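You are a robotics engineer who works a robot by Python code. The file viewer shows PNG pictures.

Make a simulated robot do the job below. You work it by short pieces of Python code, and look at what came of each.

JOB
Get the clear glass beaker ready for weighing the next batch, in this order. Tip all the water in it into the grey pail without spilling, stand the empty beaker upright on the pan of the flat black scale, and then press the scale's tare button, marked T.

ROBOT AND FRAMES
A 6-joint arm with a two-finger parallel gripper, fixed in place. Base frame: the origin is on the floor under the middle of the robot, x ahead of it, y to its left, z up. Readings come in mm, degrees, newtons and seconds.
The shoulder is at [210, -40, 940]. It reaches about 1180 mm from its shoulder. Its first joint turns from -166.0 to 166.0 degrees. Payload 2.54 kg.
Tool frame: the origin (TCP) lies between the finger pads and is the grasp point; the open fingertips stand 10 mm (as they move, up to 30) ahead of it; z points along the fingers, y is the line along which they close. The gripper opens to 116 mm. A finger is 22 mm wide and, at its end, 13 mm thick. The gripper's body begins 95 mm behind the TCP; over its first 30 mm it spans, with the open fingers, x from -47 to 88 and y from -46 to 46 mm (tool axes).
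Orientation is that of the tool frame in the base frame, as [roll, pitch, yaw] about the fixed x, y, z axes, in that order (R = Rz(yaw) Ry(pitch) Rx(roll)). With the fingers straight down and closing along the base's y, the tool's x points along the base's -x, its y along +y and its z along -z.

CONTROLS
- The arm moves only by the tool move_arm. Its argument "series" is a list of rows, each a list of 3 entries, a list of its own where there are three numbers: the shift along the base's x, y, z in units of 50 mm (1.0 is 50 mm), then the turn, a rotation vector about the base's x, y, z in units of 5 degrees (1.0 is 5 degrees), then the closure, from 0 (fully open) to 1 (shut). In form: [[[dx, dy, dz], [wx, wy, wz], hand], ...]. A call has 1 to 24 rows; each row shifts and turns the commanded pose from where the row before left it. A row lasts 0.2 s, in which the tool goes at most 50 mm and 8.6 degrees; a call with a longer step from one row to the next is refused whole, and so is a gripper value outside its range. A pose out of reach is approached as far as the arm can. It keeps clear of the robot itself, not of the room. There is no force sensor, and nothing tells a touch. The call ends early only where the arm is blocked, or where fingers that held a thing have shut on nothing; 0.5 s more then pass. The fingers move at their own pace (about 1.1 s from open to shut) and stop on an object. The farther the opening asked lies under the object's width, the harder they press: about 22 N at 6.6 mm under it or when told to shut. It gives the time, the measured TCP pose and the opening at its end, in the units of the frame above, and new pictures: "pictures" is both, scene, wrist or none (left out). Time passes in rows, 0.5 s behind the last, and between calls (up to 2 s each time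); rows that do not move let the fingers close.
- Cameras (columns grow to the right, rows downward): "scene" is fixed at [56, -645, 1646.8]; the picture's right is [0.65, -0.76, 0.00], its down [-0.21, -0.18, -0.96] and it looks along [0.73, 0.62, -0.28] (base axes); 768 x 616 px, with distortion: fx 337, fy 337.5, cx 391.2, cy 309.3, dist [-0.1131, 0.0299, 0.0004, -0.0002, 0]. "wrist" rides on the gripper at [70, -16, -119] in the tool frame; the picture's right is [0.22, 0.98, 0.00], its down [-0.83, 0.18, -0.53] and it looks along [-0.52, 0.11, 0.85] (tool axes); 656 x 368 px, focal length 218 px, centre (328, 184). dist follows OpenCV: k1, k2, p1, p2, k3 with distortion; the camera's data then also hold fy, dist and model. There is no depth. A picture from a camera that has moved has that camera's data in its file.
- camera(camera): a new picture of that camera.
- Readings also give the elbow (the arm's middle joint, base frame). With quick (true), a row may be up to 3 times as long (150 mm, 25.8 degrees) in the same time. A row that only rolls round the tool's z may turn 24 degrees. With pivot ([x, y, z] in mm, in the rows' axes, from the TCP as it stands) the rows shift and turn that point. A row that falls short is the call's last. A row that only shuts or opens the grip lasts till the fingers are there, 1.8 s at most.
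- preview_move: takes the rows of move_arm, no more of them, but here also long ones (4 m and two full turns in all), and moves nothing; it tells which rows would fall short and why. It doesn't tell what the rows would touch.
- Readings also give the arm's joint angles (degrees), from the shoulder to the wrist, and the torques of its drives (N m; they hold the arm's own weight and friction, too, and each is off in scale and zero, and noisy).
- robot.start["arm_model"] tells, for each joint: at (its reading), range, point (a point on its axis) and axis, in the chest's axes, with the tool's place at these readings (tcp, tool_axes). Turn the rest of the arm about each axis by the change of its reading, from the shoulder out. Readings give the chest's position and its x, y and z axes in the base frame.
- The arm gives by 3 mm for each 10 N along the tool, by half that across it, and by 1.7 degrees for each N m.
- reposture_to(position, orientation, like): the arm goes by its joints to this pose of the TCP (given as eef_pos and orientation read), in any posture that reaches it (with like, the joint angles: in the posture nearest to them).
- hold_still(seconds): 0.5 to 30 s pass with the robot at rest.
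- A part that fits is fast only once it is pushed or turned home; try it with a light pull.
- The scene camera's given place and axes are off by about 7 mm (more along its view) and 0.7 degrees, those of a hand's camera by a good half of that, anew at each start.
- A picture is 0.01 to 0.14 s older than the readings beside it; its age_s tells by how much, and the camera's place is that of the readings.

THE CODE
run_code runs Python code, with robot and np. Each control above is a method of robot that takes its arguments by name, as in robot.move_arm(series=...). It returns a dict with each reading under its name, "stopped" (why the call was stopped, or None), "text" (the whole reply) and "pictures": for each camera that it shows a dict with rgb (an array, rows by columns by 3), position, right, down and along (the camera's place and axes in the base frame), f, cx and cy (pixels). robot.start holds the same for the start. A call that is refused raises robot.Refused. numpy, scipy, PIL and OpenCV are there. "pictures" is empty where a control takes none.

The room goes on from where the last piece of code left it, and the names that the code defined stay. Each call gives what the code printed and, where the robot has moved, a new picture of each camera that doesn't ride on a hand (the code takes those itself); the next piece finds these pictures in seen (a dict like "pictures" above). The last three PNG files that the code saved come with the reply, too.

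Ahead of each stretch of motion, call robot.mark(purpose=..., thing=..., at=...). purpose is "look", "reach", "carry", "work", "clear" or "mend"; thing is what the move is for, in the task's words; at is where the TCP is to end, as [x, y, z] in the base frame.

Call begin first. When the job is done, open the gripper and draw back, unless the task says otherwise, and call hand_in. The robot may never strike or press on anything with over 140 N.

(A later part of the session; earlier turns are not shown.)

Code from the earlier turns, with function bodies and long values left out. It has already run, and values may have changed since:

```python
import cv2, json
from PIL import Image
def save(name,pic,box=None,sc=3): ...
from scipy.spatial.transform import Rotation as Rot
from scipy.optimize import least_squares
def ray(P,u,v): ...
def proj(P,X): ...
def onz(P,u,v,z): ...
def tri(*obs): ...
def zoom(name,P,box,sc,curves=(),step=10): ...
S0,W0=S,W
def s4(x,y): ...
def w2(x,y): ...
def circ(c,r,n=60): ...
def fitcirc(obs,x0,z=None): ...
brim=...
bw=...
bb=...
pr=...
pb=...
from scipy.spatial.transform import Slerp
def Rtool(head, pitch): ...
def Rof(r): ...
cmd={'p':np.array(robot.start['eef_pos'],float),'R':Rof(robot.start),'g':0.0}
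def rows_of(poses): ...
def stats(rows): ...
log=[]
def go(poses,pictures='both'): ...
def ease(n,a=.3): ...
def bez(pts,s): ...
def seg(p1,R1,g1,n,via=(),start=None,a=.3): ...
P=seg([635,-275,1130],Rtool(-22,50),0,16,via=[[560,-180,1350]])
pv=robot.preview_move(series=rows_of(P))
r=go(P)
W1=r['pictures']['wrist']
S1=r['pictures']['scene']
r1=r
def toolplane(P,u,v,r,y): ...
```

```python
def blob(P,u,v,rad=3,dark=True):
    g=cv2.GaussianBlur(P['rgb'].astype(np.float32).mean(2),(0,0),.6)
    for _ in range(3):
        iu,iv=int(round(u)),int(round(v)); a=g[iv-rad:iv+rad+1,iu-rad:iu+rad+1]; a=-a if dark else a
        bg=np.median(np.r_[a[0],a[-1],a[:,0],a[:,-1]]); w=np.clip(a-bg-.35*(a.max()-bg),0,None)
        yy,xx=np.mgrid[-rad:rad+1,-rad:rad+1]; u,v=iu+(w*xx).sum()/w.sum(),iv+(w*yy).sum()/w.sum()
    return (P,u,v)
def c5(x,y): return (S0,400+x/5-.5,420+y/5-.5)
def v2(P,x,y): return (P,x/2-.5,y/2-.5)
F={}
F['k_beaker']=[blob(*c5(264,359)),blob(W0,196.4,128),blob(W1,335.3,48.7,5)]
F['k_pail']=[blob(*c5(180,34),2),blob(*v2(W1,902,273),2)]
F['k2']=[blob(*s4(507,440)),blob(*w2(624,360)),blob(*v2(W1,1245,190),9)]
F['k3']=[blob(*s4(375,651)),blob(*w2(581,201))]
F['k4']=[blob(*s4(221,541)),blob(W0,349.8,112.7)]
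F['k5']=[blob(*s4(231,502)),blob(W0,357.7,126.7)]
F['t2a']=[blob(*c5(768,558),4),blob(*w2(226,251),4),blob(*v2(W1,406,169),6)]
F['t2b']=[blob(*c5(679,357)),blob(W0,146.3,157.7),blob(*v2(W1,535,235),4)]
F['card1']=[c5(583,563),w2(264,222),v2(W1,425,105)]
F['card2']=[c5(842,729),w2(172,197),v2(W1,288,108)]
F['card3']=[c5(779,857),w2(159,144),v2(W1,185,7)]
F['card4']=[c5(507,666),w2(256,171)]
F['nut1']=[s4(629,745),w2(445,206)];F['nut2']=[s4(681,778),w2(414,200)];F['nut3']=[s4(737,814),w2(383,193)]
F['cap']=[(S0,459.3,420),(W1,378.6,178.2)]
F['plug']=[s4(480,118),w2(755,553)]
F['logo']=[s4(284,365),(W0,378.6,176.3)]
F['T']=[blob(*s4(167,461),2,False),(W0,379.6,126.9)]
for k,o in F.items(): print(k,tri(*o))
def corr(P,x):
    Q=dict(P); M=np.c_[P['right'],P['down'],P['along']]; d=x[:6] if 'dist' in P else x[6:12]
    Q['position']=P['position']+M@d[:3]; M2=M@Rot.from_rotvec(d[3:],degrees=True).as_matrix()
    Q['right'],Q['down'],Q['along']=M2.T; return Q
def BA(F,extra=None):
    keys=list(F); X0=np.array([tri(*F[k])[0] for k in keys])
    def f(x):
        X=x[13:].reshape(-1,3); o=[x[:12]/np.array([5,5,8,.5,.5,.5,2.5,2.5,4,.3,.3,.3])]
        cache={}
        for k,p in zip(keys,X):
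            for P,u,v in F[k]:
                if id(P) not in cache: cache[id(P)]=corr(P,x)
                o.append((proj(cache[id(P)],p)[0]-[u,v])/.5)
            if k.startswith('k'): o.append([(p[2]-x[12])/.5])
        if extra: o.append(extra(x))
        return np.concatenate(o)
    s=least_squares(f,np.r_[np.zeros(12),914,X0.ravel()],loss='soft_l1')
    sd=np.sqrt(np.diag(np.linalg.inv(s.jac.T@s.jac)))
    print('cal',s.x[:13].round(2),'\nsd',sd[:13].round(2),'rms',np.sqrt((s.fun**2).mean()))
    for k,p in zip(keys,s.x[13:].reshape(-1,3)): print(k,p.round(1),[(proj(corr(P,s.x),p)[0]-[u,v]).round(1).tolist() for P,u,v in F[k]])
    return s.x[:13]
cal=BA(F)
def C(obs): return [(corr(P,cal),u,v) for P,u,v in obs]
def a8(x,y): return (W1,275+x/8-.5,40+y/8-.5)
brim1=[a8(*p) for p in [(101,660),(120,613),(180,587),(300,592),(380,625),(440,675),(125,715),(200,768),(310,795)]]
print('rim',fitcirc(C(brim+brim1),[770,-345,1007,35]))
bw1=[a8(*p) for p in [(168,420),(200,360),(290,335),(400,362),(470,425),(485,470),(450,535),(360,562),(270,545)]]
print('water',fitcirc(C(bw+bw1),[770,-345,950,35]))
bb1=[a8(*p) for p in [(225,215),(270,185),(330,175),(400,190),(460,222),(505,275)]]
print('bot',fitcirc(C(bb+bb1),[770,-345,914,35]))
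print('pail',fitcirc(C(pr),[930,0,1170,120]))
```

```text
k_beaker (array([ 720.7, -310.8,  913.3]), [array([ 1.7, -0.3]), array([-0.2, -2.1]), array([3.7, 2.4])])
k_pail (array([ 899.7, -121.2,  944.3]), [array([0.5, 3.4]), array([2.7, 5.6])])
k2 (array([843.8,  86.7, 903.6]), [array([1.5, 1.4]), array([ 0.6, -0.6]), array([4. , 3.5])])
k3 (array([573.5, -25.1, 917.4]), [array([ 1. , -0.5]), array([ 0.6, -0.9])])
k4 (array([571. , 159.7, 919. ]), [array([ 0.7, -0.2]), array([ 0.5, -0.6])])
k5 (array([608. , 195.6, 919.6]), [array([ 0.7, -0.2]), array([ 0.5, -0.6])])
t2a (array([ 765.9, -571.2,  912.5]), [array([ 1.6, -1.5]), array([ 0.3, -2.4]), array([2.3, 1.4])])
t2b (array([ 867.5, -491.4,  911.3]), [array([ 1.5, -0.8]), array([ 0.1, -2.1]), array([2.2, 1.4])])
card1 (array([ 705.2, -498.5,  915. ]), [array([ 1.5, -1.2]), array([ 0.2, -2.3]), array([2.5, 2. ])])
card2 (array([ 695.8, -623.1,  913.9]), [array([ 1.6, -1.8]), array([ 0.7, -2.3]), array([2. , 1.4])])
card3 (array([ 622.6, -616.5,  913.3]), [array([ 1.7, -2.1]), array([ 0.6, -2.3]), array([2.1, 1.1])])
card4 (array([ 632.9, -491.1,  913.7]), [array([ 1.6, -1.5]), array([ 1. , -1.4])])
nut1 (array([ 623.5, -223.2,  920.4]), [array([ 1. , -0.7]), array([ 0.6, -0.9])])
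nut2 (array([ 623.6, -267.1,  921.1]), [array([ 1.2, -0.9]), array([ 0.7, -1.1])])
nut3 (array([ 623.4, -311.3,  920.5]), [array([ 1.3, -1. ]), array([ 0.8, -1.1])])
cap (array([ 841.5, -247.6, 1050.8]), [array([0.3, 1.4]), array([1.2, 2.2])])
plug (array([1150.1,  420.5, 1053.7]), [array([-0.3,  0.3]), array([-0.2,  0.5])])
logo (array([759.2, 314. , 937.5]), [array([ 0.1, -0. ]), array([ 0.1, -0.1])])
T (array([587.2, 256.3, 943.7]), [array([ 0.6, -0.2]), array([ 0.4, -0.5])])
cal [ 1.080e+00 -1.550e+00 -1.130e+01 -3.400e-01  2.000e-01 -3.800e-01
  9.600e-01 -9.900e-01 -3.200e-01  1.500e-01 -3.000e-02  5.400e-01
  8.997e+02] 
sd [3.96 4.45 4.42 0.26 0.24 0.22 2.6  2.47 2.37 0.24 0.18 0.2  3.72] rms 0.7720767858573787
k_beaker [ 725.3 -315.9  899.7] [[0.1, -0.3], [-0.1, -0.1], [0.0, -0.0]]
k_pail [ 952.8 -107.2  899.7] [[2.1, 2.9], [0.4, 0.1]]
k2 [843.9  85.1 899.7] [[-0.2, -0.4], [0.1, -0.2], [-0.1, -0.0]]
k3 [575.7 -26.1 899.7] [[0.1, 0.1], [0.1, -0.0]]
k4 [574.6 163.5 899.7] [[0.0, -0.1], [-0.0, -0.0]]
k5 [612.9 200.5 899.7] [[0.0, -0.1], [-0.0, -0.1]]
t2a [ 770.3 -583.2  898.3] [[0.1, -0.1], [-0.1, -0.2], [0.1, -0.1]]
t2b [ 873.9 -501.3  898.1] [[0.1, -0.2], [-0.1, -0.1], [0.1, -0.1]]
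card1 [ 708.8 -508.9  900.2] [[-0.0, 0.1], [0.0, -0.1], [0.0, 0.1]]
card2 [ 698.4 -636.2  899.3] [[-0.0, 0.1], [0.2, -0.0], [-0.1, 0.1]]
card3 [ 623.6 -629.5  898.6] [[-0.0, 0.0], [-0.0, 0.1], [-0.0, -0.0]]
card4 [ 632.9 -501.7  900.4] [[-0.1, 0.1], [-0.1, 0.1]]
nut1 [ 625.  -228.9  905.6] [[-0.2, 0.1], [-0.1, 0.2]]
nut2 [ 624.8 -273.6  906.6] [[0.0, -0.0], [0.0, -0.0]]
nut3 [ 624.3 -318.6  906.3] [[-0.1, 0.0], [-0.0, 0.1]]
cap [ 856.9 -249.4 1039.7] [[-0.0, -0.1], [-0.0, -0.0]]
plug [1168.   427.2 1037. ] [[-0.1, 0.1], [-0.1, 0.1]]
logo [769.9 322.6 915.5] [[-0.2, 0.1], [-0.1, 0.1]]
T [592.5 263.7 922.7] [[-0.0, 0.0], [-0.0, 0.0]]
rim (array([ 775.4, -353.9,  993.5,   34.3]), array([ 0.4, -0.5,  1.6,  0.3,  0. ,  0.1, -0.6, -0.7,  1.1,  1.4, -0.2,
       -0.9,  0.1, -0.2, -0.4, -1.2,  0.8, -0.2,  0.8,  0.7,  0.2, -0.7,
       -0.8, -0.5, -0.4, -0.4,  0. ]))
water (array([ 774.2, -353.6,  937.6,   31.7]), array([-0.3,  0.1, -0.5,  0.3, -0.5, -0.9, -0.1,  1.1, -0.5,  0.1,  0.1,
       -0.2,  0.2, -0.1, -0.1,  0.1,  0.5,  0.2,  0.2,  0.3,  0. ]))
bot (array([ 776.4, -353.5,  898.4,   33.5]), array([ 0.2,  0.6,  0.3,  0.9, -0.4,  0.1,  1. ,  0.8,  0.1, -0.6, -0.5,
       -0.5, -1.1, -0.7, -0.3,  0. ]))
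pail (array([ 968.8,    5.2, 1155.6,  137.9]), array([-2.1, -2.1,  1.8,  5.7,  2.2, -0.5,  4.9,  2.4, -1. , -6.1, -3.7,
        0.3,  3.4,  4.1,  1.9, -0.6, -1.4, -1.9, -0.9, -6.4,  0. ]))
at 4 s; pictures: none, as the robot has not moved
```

```python
F.pop('k_pail'); cal=BA(F)
print('rim',fitcirc(C(brim+brim1),[770,-345,1007,35])[0]); print('water',fitcirc(C(bw+bw1),[770,-345,950,35])[0]); print('bot',fitcirc(C(bb+bb1),[770,-345,914,35])[0]);print('pail',fitcirc(C(pr),[930,0,1170,120])[0],fitcirc(C(pb),[930,0,900,120])[0])
def ortho(P,c,z,half,sc):
    n=int(2*half*sc); j,i=np.meshgrid(np.arange(n),np.arange(n))
    X=np.c_[(c[0]+half-(i+.5)/sc).ravel(),(c[1]+half-(j+.5)/sc).ravel(),np.full(n*n,z)]
    uv=proj(corr(P,cal),X).astype(np.float32).reshape(n,n,2)
    return cv2.remap(P['rgb'],uv[...,0],uv[...,1],cv2.INTER_CUBIC)
bc=fitcirc(C(brim+brim1),[770,-345,1007,35])[0]
ims=[]
for Pp in (W1,S1):
    o=ortho(Pp,bc,bc[2],55,5); cv2.circle(o,(275,275),int(bc[3]*5),(255,0,255),1); ims.append(o)
Image.fromarray(np.hstack(ims)).save('a.png')
sp=onz(corr(W1,cal),*a8(460,765)[1:],bc[2])-bc[:3]; print('spout',sp,np.degrees(np.arctan2(sp[1],sp[0])))
Image.fromarray(np.hstack([ortho(W0,[969,5],1156,180,1.6),ortho(S0,[969,5],1156,180,1.6)])).save('b.png')
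print('bottle',fitcirc(C([(S0,445.5,455),(S0,449,461),(S0,456,463),(S0,462,462)]+[a8(730,520),a8(800,480),a8(880,465),a8(970,482),a8(1020,525)]),[830,-220,914,35]))
```

```text
cal [ 1.3600e+00  4.6000e-01 -1.0720e+01 -2.2000e-01  1.4000e-01 -4.2000e-01
  1.3500e+00 -7.1000e-01 -4.0000e-02  1.6000e-01 -4.0000e-02  5.3000e-01
  8.9991e+02] 
sd [3.98 4.18 4.43 0.24 0.24 0.22 2.8  2.37 2.35 0.24 0.18 0.2  3.64] rms 0.3058907803494652
k_beaker [ 725.5 -315.4  899.9] [[0.2, -0.2], [-0.1, -0.1], [0.1, -0.1]]
k2 [844.1  85.2 899.9] [[-0.0, -0.2], [0.0, -0.2], [-0.0, -0.0]]
k3 [575.9 -25.6 899.9] [[0.1, 0.1], [0.1, -0.0]]
k4 [574.6 163.9 899.9] [[0.0, -0.1], [0.0, -0.0]]
k5 [612.9 200.9 899.9] [[0.1, -0.0], [0.0, -0.1]]
t2a [ 769.9 -581.9  899.2] [[0.1, -0.1], [-0.1, -0.2], [0.1, -0.0]]
t2b [ 873.2 -500.1  899.1] [[0.1, -0.1], [-0.1, -0.1], [0.1, -0.1]]
card1 [ 708.7 -507.8  901. ] [[-0.0, 0.1], [-0.0, -0.2], [0.0, 0.1]]
card2 [ 698.3 -634.9  900.2] [[-0.0, 0.1], [0.2, -0.0], [-0.1, 0.1]]
card3 [ 623.7 -628.3  899.4] [[0.0, -0.0], [-0.0, 0.1], [-0.0, -0.0]]
card4 [ 633.  -500.8  901.1] [[-0.1, 0.1], [-0.1, 0.1]]
nut1 [ 625.  -228.3  906. ] [[-0.2, 0.1], [-0.1, 0.2]]
nut2 [ 624.8 -273.   907.1] [[0.0, -0.0], [0.0, -0.0]]
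nut3 [ 624.4 -318.   906.8] [[-0.1, 0.0], [-0.0, 0.1]]
cap [ 855.9 -249.  1040.4] [[0.0, 0.0], [0.0, 0.0]]
plug [1164.3  425.6 1039.8] [[-0.1, 0.2], [-0.1, 0.1]]
logo [769.1 322.4 916.8] [[-0.1, 0.1], [-0.1, 0.1]]
T [592.4 263.9 923.2] [[0.0, -0.0], [0.0, -0.0]]
rim [ 775.1 -353.1  994.2   34.3]
water [ 773.8 -352.9  938.4   31.6]
bot [ 776.  -352.7  899.3   33.5]
pail [ 967.8    5.8 1156.4  137.8] [963.9   5.9 901.3 102. ]
spout [22.19778844 30.17837806  0.        ] 53.663557563433244
bottle (array([ 853.9, -248.8,  906. ,   33.8]), array([-1.7,  0.6, -0.5, -1.2,  1.7, -0.3, -0.1,  0.5,  1.1,  0. ]))
at 4 s; pictures: a.png, b.png
```

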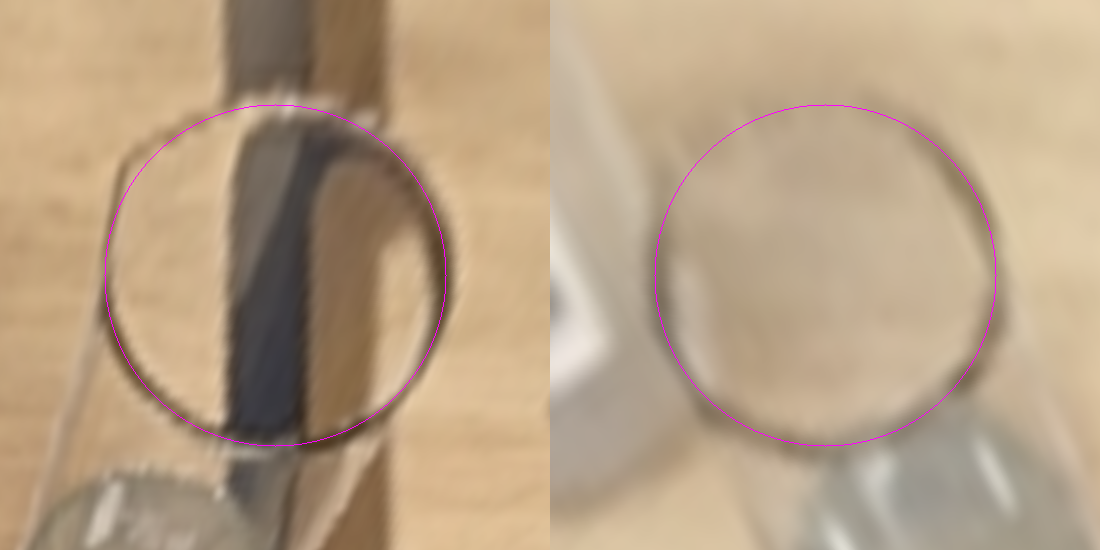

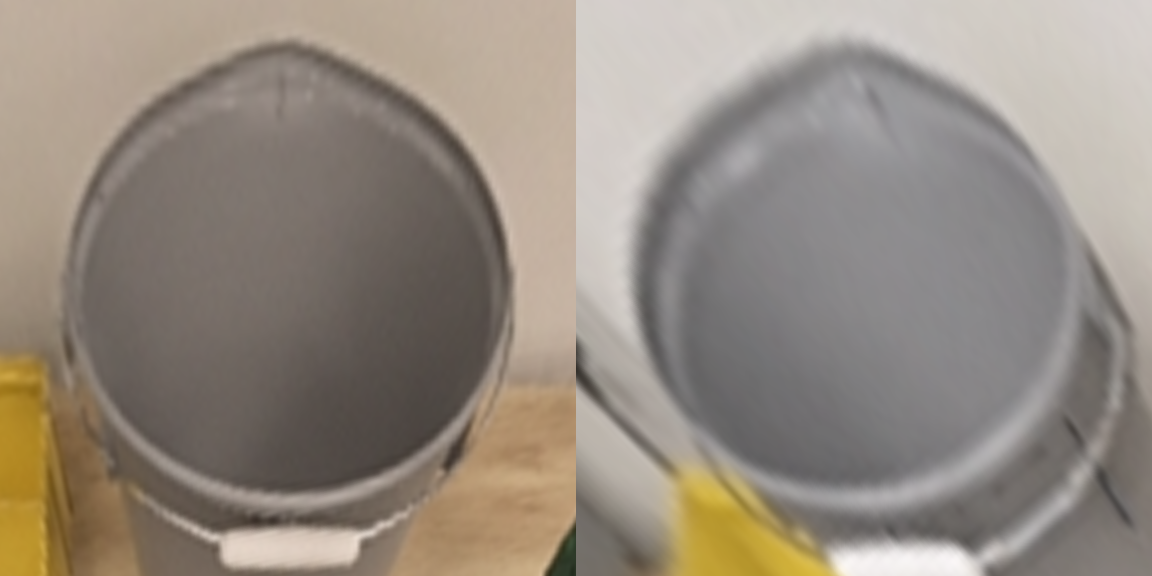

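```python
BC=np.array([775.,-353.,900.]); Rg=Rtool(-8,30); Pg=np.array([774.,-353.,952.])
def hand_pts(w):
    tip=10+20*(1-(w/116)**2); pts=[]
    for s in (-1,1):
        for z in np.linspace(tip,-70,12):
            th=13 if z>tip-15 else 26
            for x in (-13,13):
                for y in (w/2,w/2+th): pts.append([x,s*y,z])
    for z in np.linspace(-95,-245,12):
        for x in (-47,0,47):
            for y in (-48,0,48): pts.append([x,y,z])
    for z in (-110,-135,-165):
        for x in (55,92):
            for y in (-38,5): pts.append([x,y,z])
    return np.array(pts,float)
def cyl_d(X,c,r,z0,z1):
    dr=np.linalg.norm(X[:,:2]-np.array(c[:2]),axis=1)-r; dz=np.maximum(X[:,2]-z1,z0-X[:,2])
    return np.where((dr<0)&(dz<0),np.maximum(dr,dz),np.hypot(np.maximum(dr,0),np.maximum(dz,0))).min()
n=14; s=np.clip(ease(n),0,1); zt=Rg.apply([0,0,1]); sl=Slerp([0,1],Rot.concatenate([cmd['R'],Rg]))
pp=bez([cmd['p'],Pg-135*zt,Pg-90*zt,Pg],s)
P=[(q,sl(min(1,x/.7)),.1*min(1,x/.5)) for q,x in zip(pp,s)]
cl=[]
for q,Q,g in P:
    X=Q.apply(hand_pts(116*(1-g)))+q; cl.append([cyl_d(X,BC,35,900,995),cyl_d(X,[855,-249],35,900,1041),X[:,2].min()-900])
cl=np.array(cl); print(cl.round().T); pv=robot.preview_move(series=rows_of(P)); print(pv['text'])
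if cl.min()>11 and 'every row' in pv['text']:
    robot.mark(purpose='reach',thing='clear glass beaker',at=Pg.tolist())
    r2=go(P); W2=r2['pictures']['wrist']; S2=r2['pictures']['scene']
    cv=[circ([775,-353,994],34.3),circ([775,-353,900],33.5)]
    zoom('w.png',corr(W2,cal),(0,0,656,368),2,cv,step=50); zoom('s.png',corr(S2,cal),(380,400,520,530),8,cv)
```

```text
[[175. 166. 151. 131. 110.  90.  69.  51.  34.  24.  18.  17.  17.  17.]
 [171. 165. 155. 144. 133. 123. 113. 101.  87.  69.  52.  40.  34.  33.]
 [212. 204. 188. 167. 146. 126. 107.  89.  68.  54.  42.  33.  28.  27.]]
every row is in reach
rows (14, np.float64(24.4), np.float64(3.4))
clock: 7.3
eef_pos: [772.2, -352.3, 952.5]
orientation: [-179.9, 60.0, 172.1]
grip_width: 104.4
joint angles: [38.6, 12.1, 0.0, 139.2, 41.5, 41.7, -50.0]
joint torques: [0.25, -18.66, -0.43, -11.55, 0.94, -0.87, 0.1]
elbow: [284.5, -100.5, 1372.6]
joints allow a turn about the tool's z of: [220.0, -120.0]
chest position: [210.7, -1.0, 939.6]
chest axes: [[1.0, 0.0, -0.0007], [0.0, 1.0, 0.001], [0.0007, -0.001, 1.0]]
stopped None err [-1.8  0.7  0.5] [-0.05  0.01  0.01]
at 7 s; pictures: scene, w.png, s.png
```

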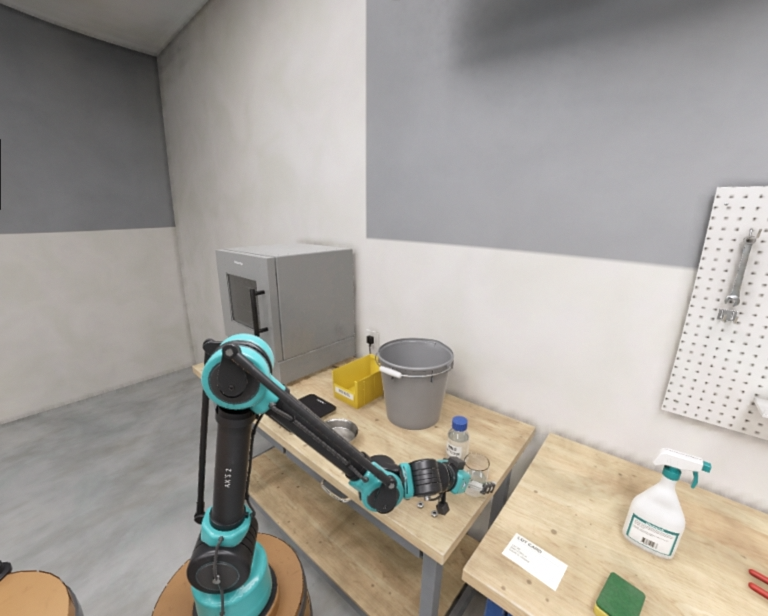

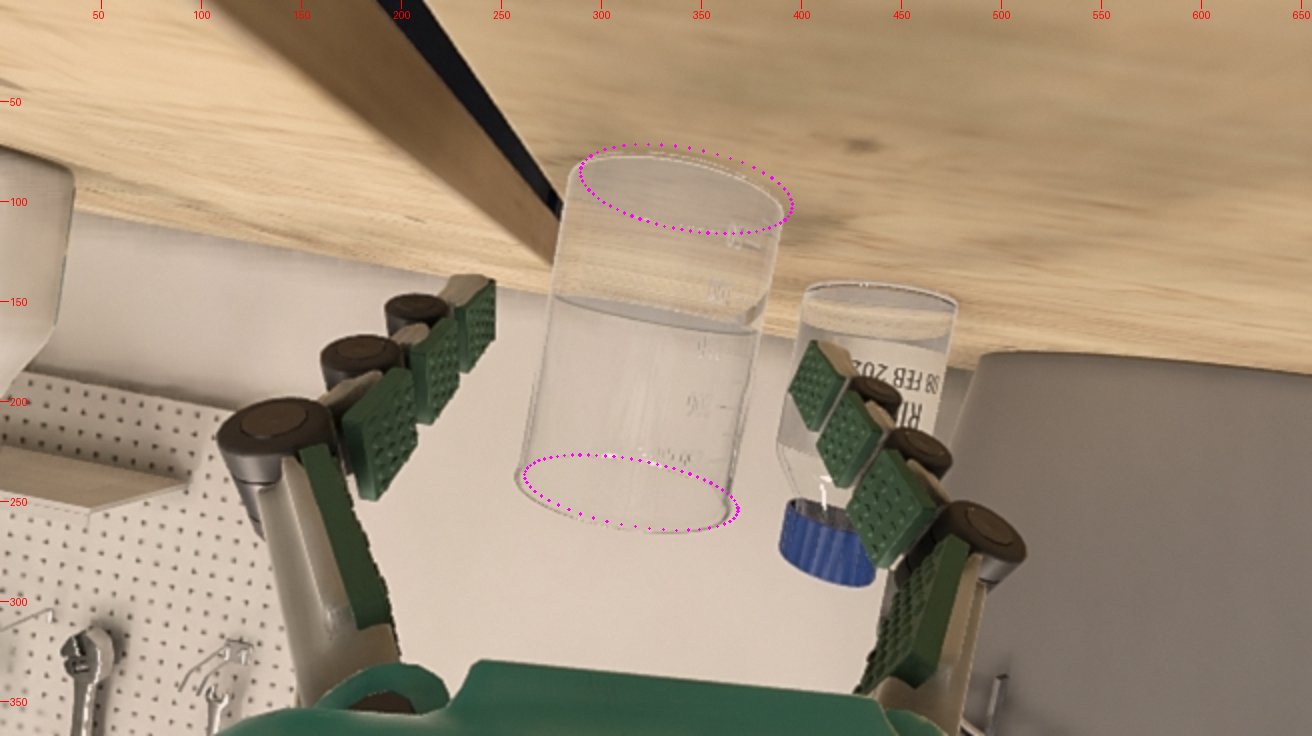

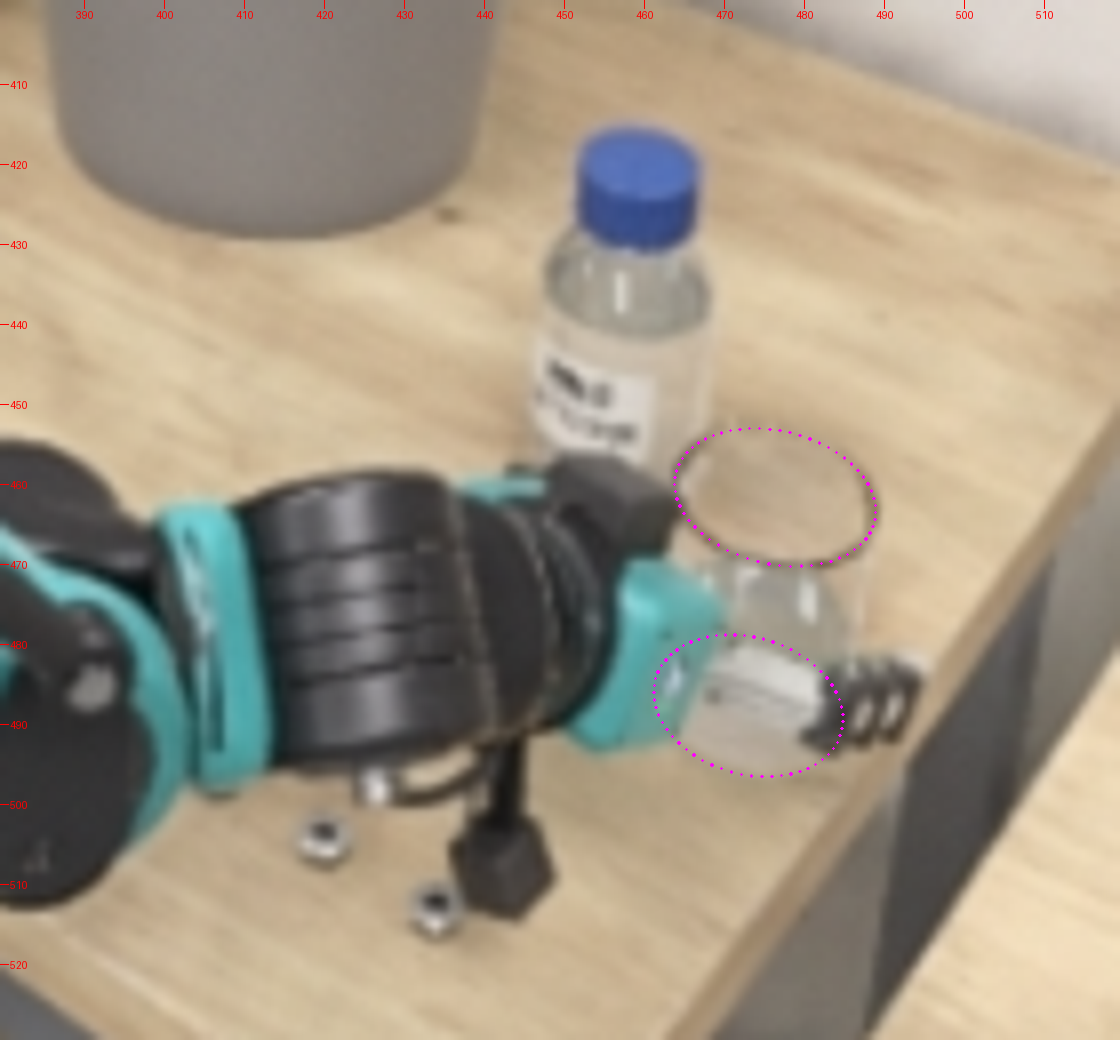

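```python
F['k_beaker'].append(blob(*v2(W2,857,146),9))
# pad corners, mirror pairs (tool -y finger, +y finger), open 116 and 104 mm
pairs=[(W1,r1,116.1,(471,283),(833,353)),(W1,r1,116.1,(471,342),(808,403)),(W1,r1,116.1,(438,381),(835,445)),(W1,r1,116.1,(327,520),(912,594)),(W2,r2,104.4,(495,281),(811,341)),(W2,r2,104.4,(495,338),(788,392))]
def extra(x):
    o=[]
    for P_,r_,w_,a,b in pairs:
        Q=corr(P_,x); R=Rof(r_); oo=R.inv().apply(Q['position']-r_['eef_pos']); pts=[]
        for (u,v),y in ((a,-w_/2),(b,w_/2)):
            d=R.inv().apply(ray(Q,u/2-.5,v/2-.5)); pts.append(oo+d*(y-oo[1])/d[1])
        o.append(np.r_[pts[0],pts[1]])
    return np.array(o)
print(extra(cal).round(1))
cal=BA(F); print(extra(cal).round(1))
brim2=[v2(W2,*p) for p in [(516,476),(530,500),(580,521),(660,532),(715,528),(560,458),(610,456),(660,466)]]
print('rim',fitcirc(C(brim+brim1+brim2),[775,-353,994,35]))
zoom('w.png',W2,(230,50,430,290),5)
```

```text
[[ 16.2 -58.    1.3  12.7  58.    7.8]
 [ -3.2 -58.    0.4  -8.8  58.    8.2]
 [ -1.7 -58.  -23.6  -6.3  58.  -17. ]
 [ -0.6 -58.  -68.8  -6.   58.  -64.9]
 [ 14.1 -52.2   4.6  10.2  52.2  14. ]
 [ -5.9 -52.2   5.5 -11.7  52.2  14. ]]
cal [ 2.8000e-01 -5.0000e-02 -9.0600e+00 -1.1000e-01  1.5000e-01 -4.6000e-01
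  5.5800e+00  2.5000e-01  4.0000e-01 -5.0000e-02 -1.5000e-01  5.1000e-01
  9.0047e+02] 
sd [3.85 4.09 4.12 0.22 0.27 0.18 3.41 2.15 1.99 0.18 0.16 0.18 2.63] rms 0.3645884099514099
k_beaker [ 728.7 -312.6  900.5] [[0.3, -0.2], [-0.1, -0.1], [-0.1, 0.1], [0.1, -0.0]]
k2 [847.6  88.8 900.5] [[-0.0, -0.1], [0.1, -0.2], [-0.0, 0.0]]
k3 [578.8 -22.2 900.5] [[0.1, 0.1], [0.1, -0.0]]
k4 [577.6 167.5 900.5] [[0.0, -0.1], [0.0, -0.1]]
k5 [616.  204.5 900.5] [[0.1, -0.0], [0.1, -0.1]]
t2a [ 772.7 -579.5  900.2] [[0.1, -0.1], [-0.1, -0.2], [0.1, -0.0]]
t2b [ 876.3 -497.6  900.4] [[0.1, -0.2], [-0.1, -0.2], [0.1, -0.1]]
card1 [ 711.5 -505.3  901.6] [[-0.0, 0.1], [0.0, -0.2], [0.0, 0.1]]
card2 [ 700.9 -632.5  901.1] [[-0.0, 0.1], [0.2, -0.1], [-0.1, 0.1]]
card3 [ 626.2 -625.8  899.9] [[-0.0, 0.0], [-0.0, 0.0], [0.0, 0.0]]
card4 [ 635.8 -498.2  901.5] [[-0.1, 0.1], [-0.1, 0.1]]
nut1 [ 628.  -225.2  906.4] [[-0.2, 0.1], [-0.1, 0.2]]
nut2 [ 627.8 -270.   907.4] [[-0.0, 0.0], [-0.0, 0.0]]
nut3 [ 627.3 -315.   907.1] [[-0.1, 0.0], [-0.1, 0.1]]
cap [ 859.6 -245.7 1041.2] [[-0.0, -0.0], [-0.0, -0.0]]
plug [1167.5  429.1 1042.2] [[-0.1, 0.1], [-0.1, 0.1]]
logo [772.1 325.8 918.2] [[-0.1, 0.1], [-0.1, 0.1]]
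T [595.3 267.4 924.1] [[0.1, -0.0], [0.0, -0.0]]
[[ 10.2 -58.   12.5  15.5  58.    0.2]
 [-11.  -58.   11.5  -4.8  58.    0.5]
 [ -9.4 -58.  -14.8  -2.3  58.  -23.2]
 [ -8.  -58.  -64.4  -1.8  58.  -68.4]
 [  7.2 -52.2  18.2  13.2  52.2   5.5]
 [-15.  -52.2  19.1  -7.4  52.2   5.4]]
rim (array([ 776.8, -350.2,  995.8,   34.6]), array([-0.4, -1.3,  1. ,  0. ,  0. ,  0.3, -0.4, -0.4,  1.2,  1.2, -1. ,
       -2. , -0.3, -0.9, -0.9, -1.3,  1.1, -1. ,  0.2,  0.5,  0.4, -0.4,
       -0.5, -1.4, -1.2, -0.9,  1.3,  2.6,  2.1,  0.2,  0.4, -1.5,  2.1,
        0.7,  0. ]))
at 7 s; pictures: w.png
```

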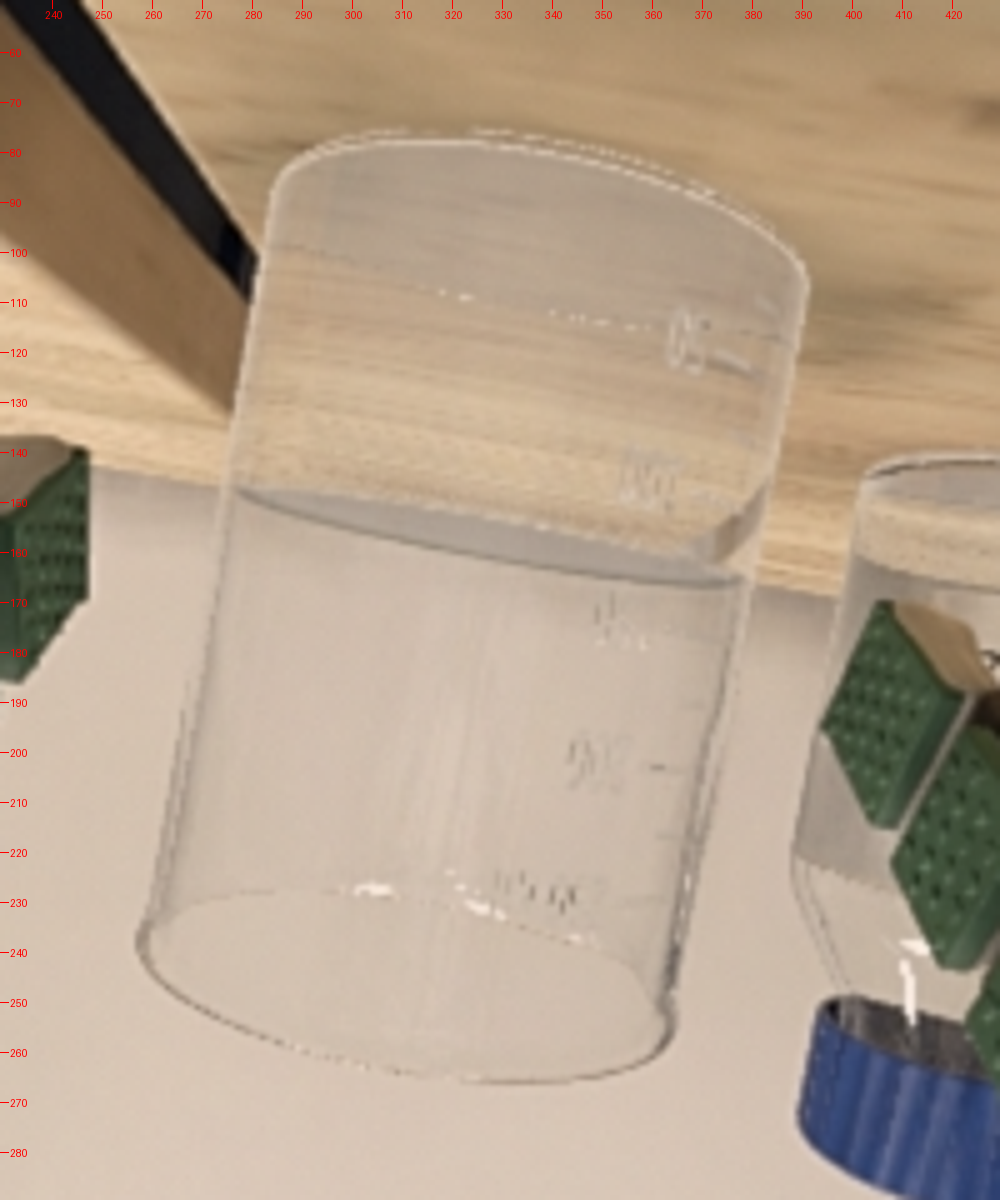

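```python
def ex(x):
    e=extra(x); return np.r_[(e[:,0]-e[:,3])/1.0,(e[:,2]-e[:,5])/1.5,(e[0,0]+e[0,3]+e[1,0]+e[1,3]+e[4,0]+e[4,3]+e[5,0]+e[5,3])/8/1.0]
import io,contextlib
with contextlib.redirect_stdout(io.StringIO()): cal=BA(F,ex)
print(cal.round(2)); print(extra(cal).round(1))
fr=fitcirc(C(brim2),[775,-353,994,35],z=995.5); print(fr); print('in tool',Rof(r2).inv().apply([fr[0][0],fr[0][1],952.5]-np.array(r2['eef_pos'])))
robot.mark(purpose='reach',thing='clear glass beaker',at=Pg.tolist())
r3=go([(cmd['p'],cmd['R'],.52)]); W3=r3['pictures']['wrist']; save('w.png',W3,None,2)
```

```text
[ 1.0100e+00 -3.6000e-01 -9.2500e+00 -1.2000e-01  2.9000e-01 -4.2000e-01
  3.1800e+00  6.9000e-01  1.4900e+00 -7.0000e-02 -2.5000e-01  5.9000e-01
  9.0193e+02]
[[ 11.8 -58.    6.6  11.9  58.    5. ]
 [ -8.2 -58.    5.5  -9.2  58.    5.4]
 [ -6.7 -58.  -19.4  -6.5  58.  -19.2]
 [ -5.5 -58.  -66.5  -6.   58.  -66. ]
 [  9.4 -52.2  10.9   9.5  52.2  10.8]
 [-11.5 -52.2  11.7 -11.9  52.2  10.8]]
(array([ 773.2, -352.9,  995.5,   34.4]), array([ 0. ,  1.1,  0.7, -0.9, -0.4, -2.3,  1.5,  0.3,  0. ]))
in tool [-0.5364881  -0.45523863  0.9300206 ]
rows (1, np.float64(0.0), np.float64(0.0))
clock: 8.5
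eef_pos: [772.2, -352.6, 953.0]
orientation: [-180.0, 59.9, 171.9]
grip_width: 68.9
joint angles: [38.7, 12.0, 0.0, 139.0, 41.4, 41.9, -49.8]
joint torques: [0.29, -18.6, -0.13, -11.11, 0.58, -0.51, 0.15]
elbow: [283.6, -96.2, 1375.2]
joints allow a turn about the tool's z of: [220.0, -120.0]
chest position: [210.6, -1.0, 939.6]
chest axes: [[1.0, 0.0, -0.0007], [0.0, 1.0, 0.0009], [0.0007, -0.0009, 1.0]]
stopped None err [-1.8  0.4  1. ] [ 0.01  0.1  -0.1 ]
at 9 s; pictures: scene, w.png
```

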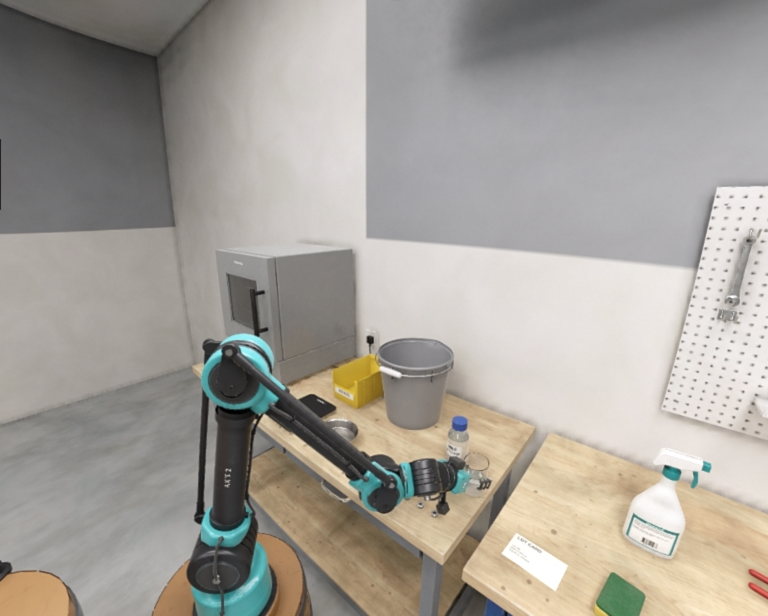

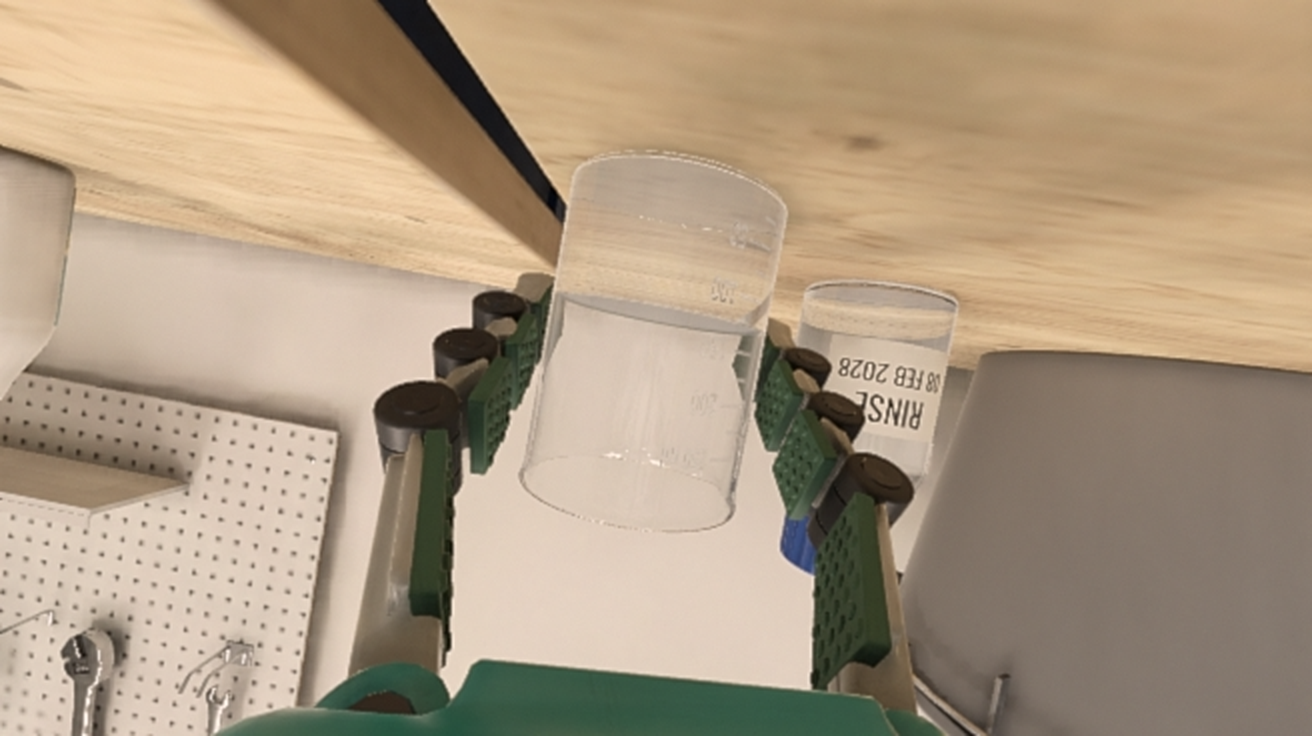

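```python
G=.52; Rg3=Rof(r3); Pg3=np.array(r3['eef_pos'])
pail=fitcirc(C(pr),[930,0,1170,120])[0]; pbot=fitcirc(C(pb),[930,0,900,120])[0]; print(pail,pbot)
PC=np.array([964.,6.,1158.])
bpts=np.vstack([circ([773,-353,z],35,24) for z in np.linspace(901,996,6)]); bt=Rg.inv().apply(bpts-Pg3)
pdir=np.array([np.cos(np.radians(54)),np.sin(np.radians(54)),0]); lip_t=Rg.inv().apply(np.array([773,-353,996])+37*pdir-Pg3); ax=np.cross([0,0,1],pdir)
def wrist_ik(p,R):
    wc=p-245*R.apply([0,0,1]); h=np.arctan2(wc[1]+40,wc[0]-210)
    M=Rot.from_euler('z',-h)*R; z=M.apply([0,0,1]); j6=np.arccos(z[0]); j5=np.arctan2(z[1],-z[2])
    B=Rot.from_euler('x',j5)*Rot.from_euler('y',np.pi/2+j6); j7=(B.inv()*M).as_rotvec()[2]
    rr=np.hypot(wc[0]-210,wc[1]+40)-100; zz=wc[2]-940; d=np.hypot(rr,zz)
    j4=np.pi-np.arccos((445**2+395**2-d*d)/(2*445*395)); j2=np.pi/2-np.arctan2(zz,rr)-np.arccos((445**2+d*d-395**2)/(2*445*d))
    return np.degrees([-h,j2,j4,j5,j6,j7]).round()
print(wrist_ik(Pg3,Rg3))
from scipy.interpolate import PchipInterpolator as PI
gam=PI([0,30,60,90,125],[0,19,36,44,46])
lipz=PI([0,30,55,90,125],[1292,1238,1192,1180,1184])
lipy=PI([0,30,55,125],[-52,-30,-20,-12])
def pour(phi):
    R=Rot.from_euler('z',float(gam(phi)),degrees=True)*Rot.from_rotvec(ax*phi,degrees=True)*Rg
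    L=np.array([PC[0]-8,PC[1]+float(lipy(phi)),float(lipz(phi))]); return L-R.apply(lip_t),R,G
def pail_d(X):
    rr=np.linalg.norm(X[:,:2]-PC[:2],axis=1)
    d1=np.hypot(np.maximum(np.maximum(122-rr,rr-142),0),np.maximum(X[:,2]-PC[2],0))
    d2=np.hypot(np.maximum(np.maximum(140-rr,rr-175),0),np.maximum(X[:,2]-1148,0))
    return min(d1.min(),d2.min())
HP=hand_pts(69)
for phi in list(range(0,126,10))+[125]:
    q,Q,_=pour(phi); z=Q.apply([0,0,1])
    print(phi,q.round(),'head',round(np.degrees(np.arctan2(z[1],z[0]))),'pitch',round(np.degrees(np.arcsin(-z[2]))),wrist_ik(q,Q),'clr',round(pail_d(Q.apply(HP)+q)),round(pail_d(Q.apply(bt)+q)),'wc',(q-245*z).round())
q0,Q0,_=pour(0)
Pc=seg(q0,Q0,G,22,via=[[772,-355,1200],[800,-330,1290]])
cl=np.array([[min(pail_d(Q.apply(HP)+q),pail_d(Q.apply(bt)+q)),cyl_d(Q.apply(np.vstack([HP,bt]))+q,[857,-248],35,900,1042)] for q,Q,g in Pc]); print(cl.round().T,stats(rows_of(Pc)))
print(robot.preview_move(series=rows_of(Pc[1::2]+[pour(p) for p in range(15,126,10)]))['text'])
```

```text
[ 971.2    5.5 1158.7  138.1] [968.    5.4 903.5 101.9]
[ 39.  12. 127.  41.  42. -50.]
0 [ 933.  -76. 1249.] head -8 pitch 30 [  1.   2.  90. -12.  31.  14.] clr 68 39 wc [ 723.  -46. 1372.]
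10 [ 934.  -75. 1238.] head -7 pitch 34 [ 1.  4. 88. -9. 35. -0.] clr 62 32 wc [ 733.  -50. 1376.]
20 [ 936.  -75. 1228.] head -8 pitch 38 [  1.   5.  86.  -9.  38. -11.] clr 57 24 wc [ 743.  -49. 1378.]
30 [ 939.  -75. 1219.] head -9 pitch 40 [  0.   6.  85. -11.  40. -21.] clr 54 17 wc [ 753.  -44. 1375.]
40 [ 945.  -74. 1208.] head -11 pitch 40 [ -0.   7.  85. -14.  42. -30.] clr 48 8 wc [ 761.  -37. 1366.]
50 [ 950.  -72. 1198.] head -14 pitch 39 [ -1.   8.  86. -18.  42. -38.] clr 39 2 wc [ 766.  -27. 1353.]
60 [ 955.  -69. 1200.] head -17 pitch 37 [ -3.   8.  86. -24.  41. -43.] clr 36 4 wc [ 768.  -13. 1347.]
70 [ 958.  -64. 1205.] head -20 pitch 34 [ -5.   8.  87. -32.  41. -45.] clr 36 9 wc [ 766.    5. 1340.]
80 [ 960.  -58. 1210.] head -23 pitch 29 [ -7.   8.  89. -41.  40. -46.] clr 37 15 wc [ 763.   24. 1330.]
90 [ 961.  -51. 1217.] head -25 pitch 24 [ -9.   8.  91. -51.  41. -46.] clr 41 28 wc [ 759.   44. 1317.]
100 [ 961.  -43. 1224.] head -27 pitch 18 [-11.   9.  93. -62.  42. -45.] clr 44 44 wc [ 754.   65. 1301.]
110 [ 960.  -34. 1230.] head -29 pitch 12 [-13.   9.  95. -72.  43. -45.] clr 34 61 wc [ 750.   82. 1282.]
120 [ 958.  -25. 1236.] head -30 pitch 6 [-14.  10.  97. -82.  44. -46.] clr 24 79 wc [ 747.   97. 1261.]
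125 [ 958.  -20. 1239.] head -30 pitch 3 [-15.  10.  98. -86.  45. -46.] clr 20 87 wc [ 746.  103. 1250.]
[[170. 171. 171. 170. 170. 168. 165. 159. 151. 142. 130. 117.  94.  73.
   60.  50.  47.  44.  42.  40.  39.  39.]
 [ 43.  43.  44.  43.  43.  45.  53.  60.  76.  98. 120. 140. 153. 161.
  164. 165. 170. 177. 185. 191. 195. 195.]] (22, np.float64(34.0), np.float64(0.0))
every row is in reach
at 9 s; pictures: scene
```

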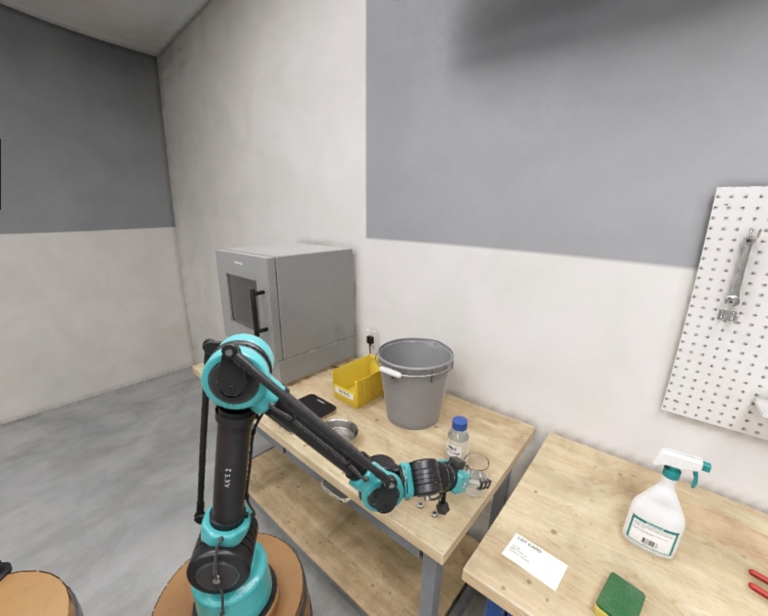

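```python
PC=np.array([966.,6.,1158.])
lipz=PI([0,30,55,90,122],[1292,1250,1212,1178,1186]); lipy=PI([0,30,55,122],[-45,-20,-8,-6]); gam=PI([0,30,60,90,122],[0,19,36,44,46])
print([(phi,round(pail_d(pour(phi)[1].apply(HP)+pour(phi)[0])),round(pail_d(pour(phi)[1].apply(bt)+pour(phi)[0]))) for phi in range(0,123,10)])
q0,Q0,_=pour(0)
Pc=seg(q0,Q0,G,22,via=[[772,-355,1200],[800,-330,1290]])
robot.mark(purpose='carry',thing='clear glass beaker, to the grey pail',at=q0.round().tolist())
r4=go(Pc); W4=r4['pictures']['wrist']; S4=r4['pictures']['scene']
cv=[circ(PC,130)]
zoom('w.png',corr(W4,cal),(0,0,656,368),2,cv,step=50); zoom('s.png',corr(S4,cal),(320,270,500,440),6,cv)
```

```text
[(0, 68, 40), (10, 67, 38), (20, 66, 35), (30, 67, 32), (40, 66, 28), (50, 57, 24), (60, 51, 23), (70, 45, 22), (80, 41, 23), (90, 41, 31), (100, 41, 45), (110, 33, 63), (120, 26, 84)]
rows (22, np.float64(34.4), np.float64(0.0))
clock: 13.3
eef_pos: [932.8, -68.1, 1248.7]
orientation: [-180.0, 59.9, 172.0]
grip_width: 68.9
joint angles: [-0.2, 2.5, 0.0, 91.6, -13.8, 31.1, 16.0]
joint torques: [0.5, -18.07, -0.37, -17.19, -0.15, -1.75, 0.08]
elbow: [226.6, -42.6, 1383.9]
joints allow a turn about the tool's z of: [150.0, -190.0]
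chest position: [210.8, -0.4, 938.9]
chest axes: [[1.0, 0.0001, -0.0009], [-0.0001, 1.0, 0.0003], [0.0009, -0.0003, 1.0]]
stopped None err [-2.7  0.4 -0.3] [0.01 0.1  0.  ]
at 13 s; pictures: scene, w.png, s.png
```

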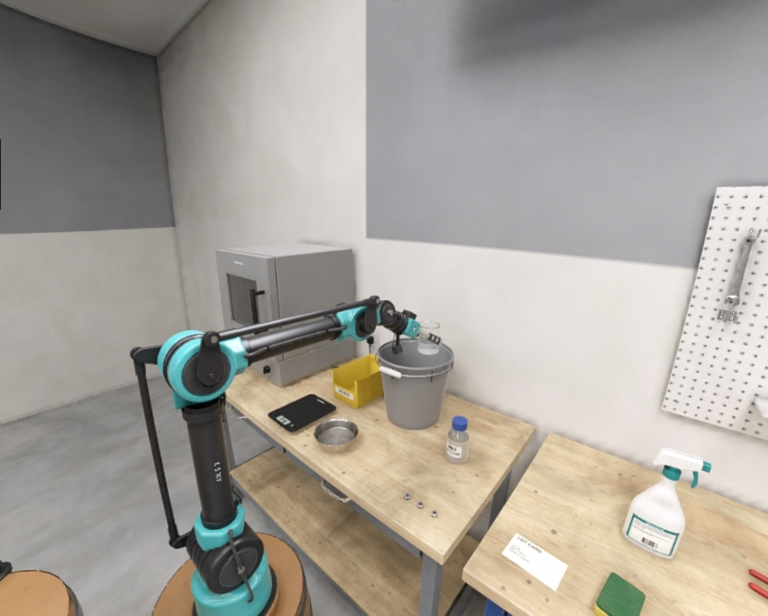

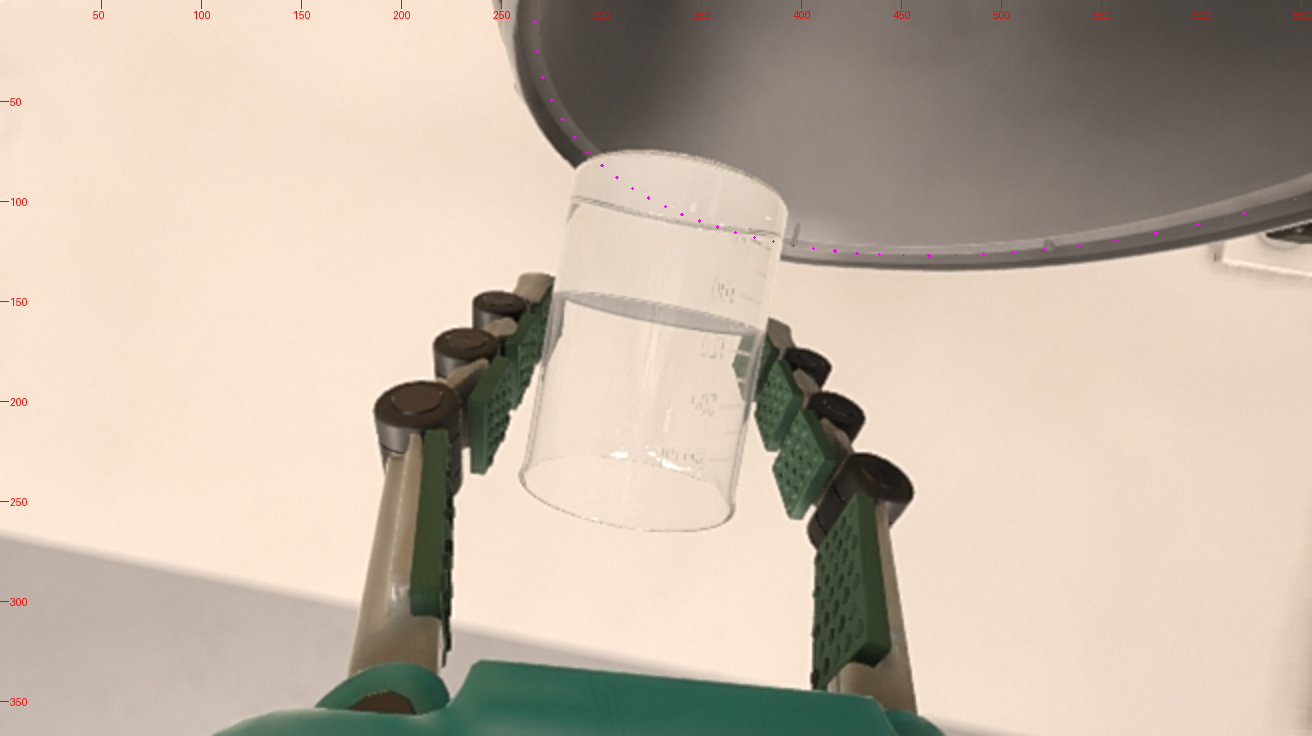

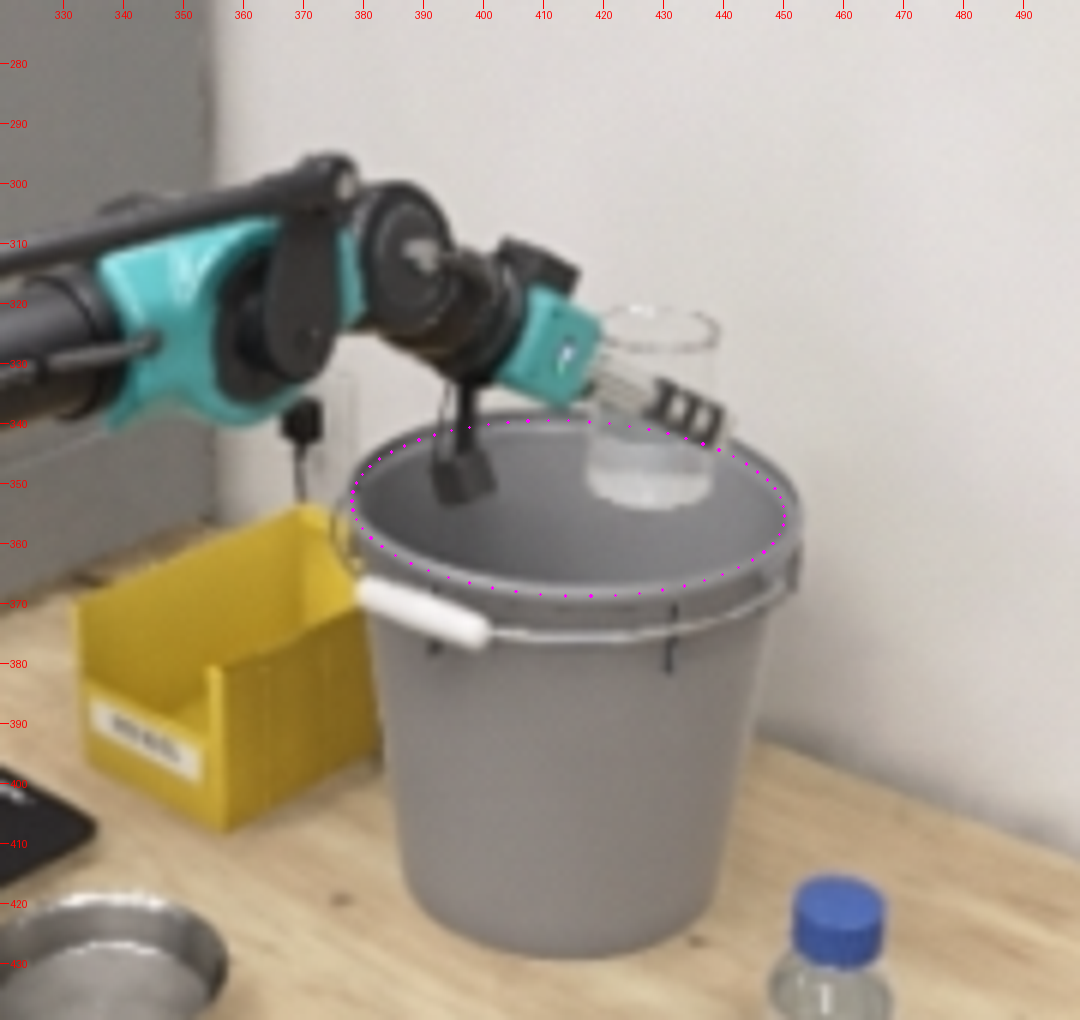

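```python
st=[1.5,4,6,7,7,7,7,6,5,4,3.2,2.6,2.3,2.2,2.2,2.2,2.2,2.2,2.2,2.2,2.2,2.2,2,1.6]
ph=np.cumsum(st); P=[pour(p) for p in ph]; print(ph[-1],stats(rows_of(P)))
if stats(rows_of(P))[2]>8.5:
    st=[1.5,4,6,6.5,6.5,6.5,6.5,6,5.5,4.5,3.6,3,2.5,2.2,2.2,2.2,2.2,2.2,2.2,2.2,2.2,2.2,2,1.6]; ph=np.cumsum(st); P=[pour(p) for p in ph]
robot.mark(purpose='work',thing='tip the water from the beaker into the grey pail',at=pour(122)[0].round().tolist())
r5=go(P); W5=r5['pictures']['wrist']; S5=r5['pictures']['scene']
save('w.png',W5,None,2); zoom('s.png',S5,(320,270,500,440),6)
```

```text
86.00000000000001 (24, np.float64(6.1), np.float64(8.3))
rows (24, np.float64(6.1), np.float64(8.3))
clock: 18.4
eef_pos: [961.6, -45.7, 1213.8]
orientation: [-116.7, -9.9, -109.1]
grip_width: 68.9
joint angles: [-8.7, 8.5, 0.0, 98.3, -47.7, 41.0, -45.4]
joint torques: [0.82, -20.85, -0.25, -16.22, -0.93, -1.02, 0.13]
elbow: [273.7, -30.4, 1380.7]
joints allow a turn about the tool's z of: [210.0, -120.0]
chest position: [210.8, -0.3, 938.9]
chest axes: [[1.0, 0.0, -0.0009], [0.0, 1.0, 0.0001], [0.0009, -0.0001, 1.0]]
stopped None err [-1.4  0.   1. ] [0.14 0.09 0.04]
at 19 s; pictures: scene, w.png, s.png
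```

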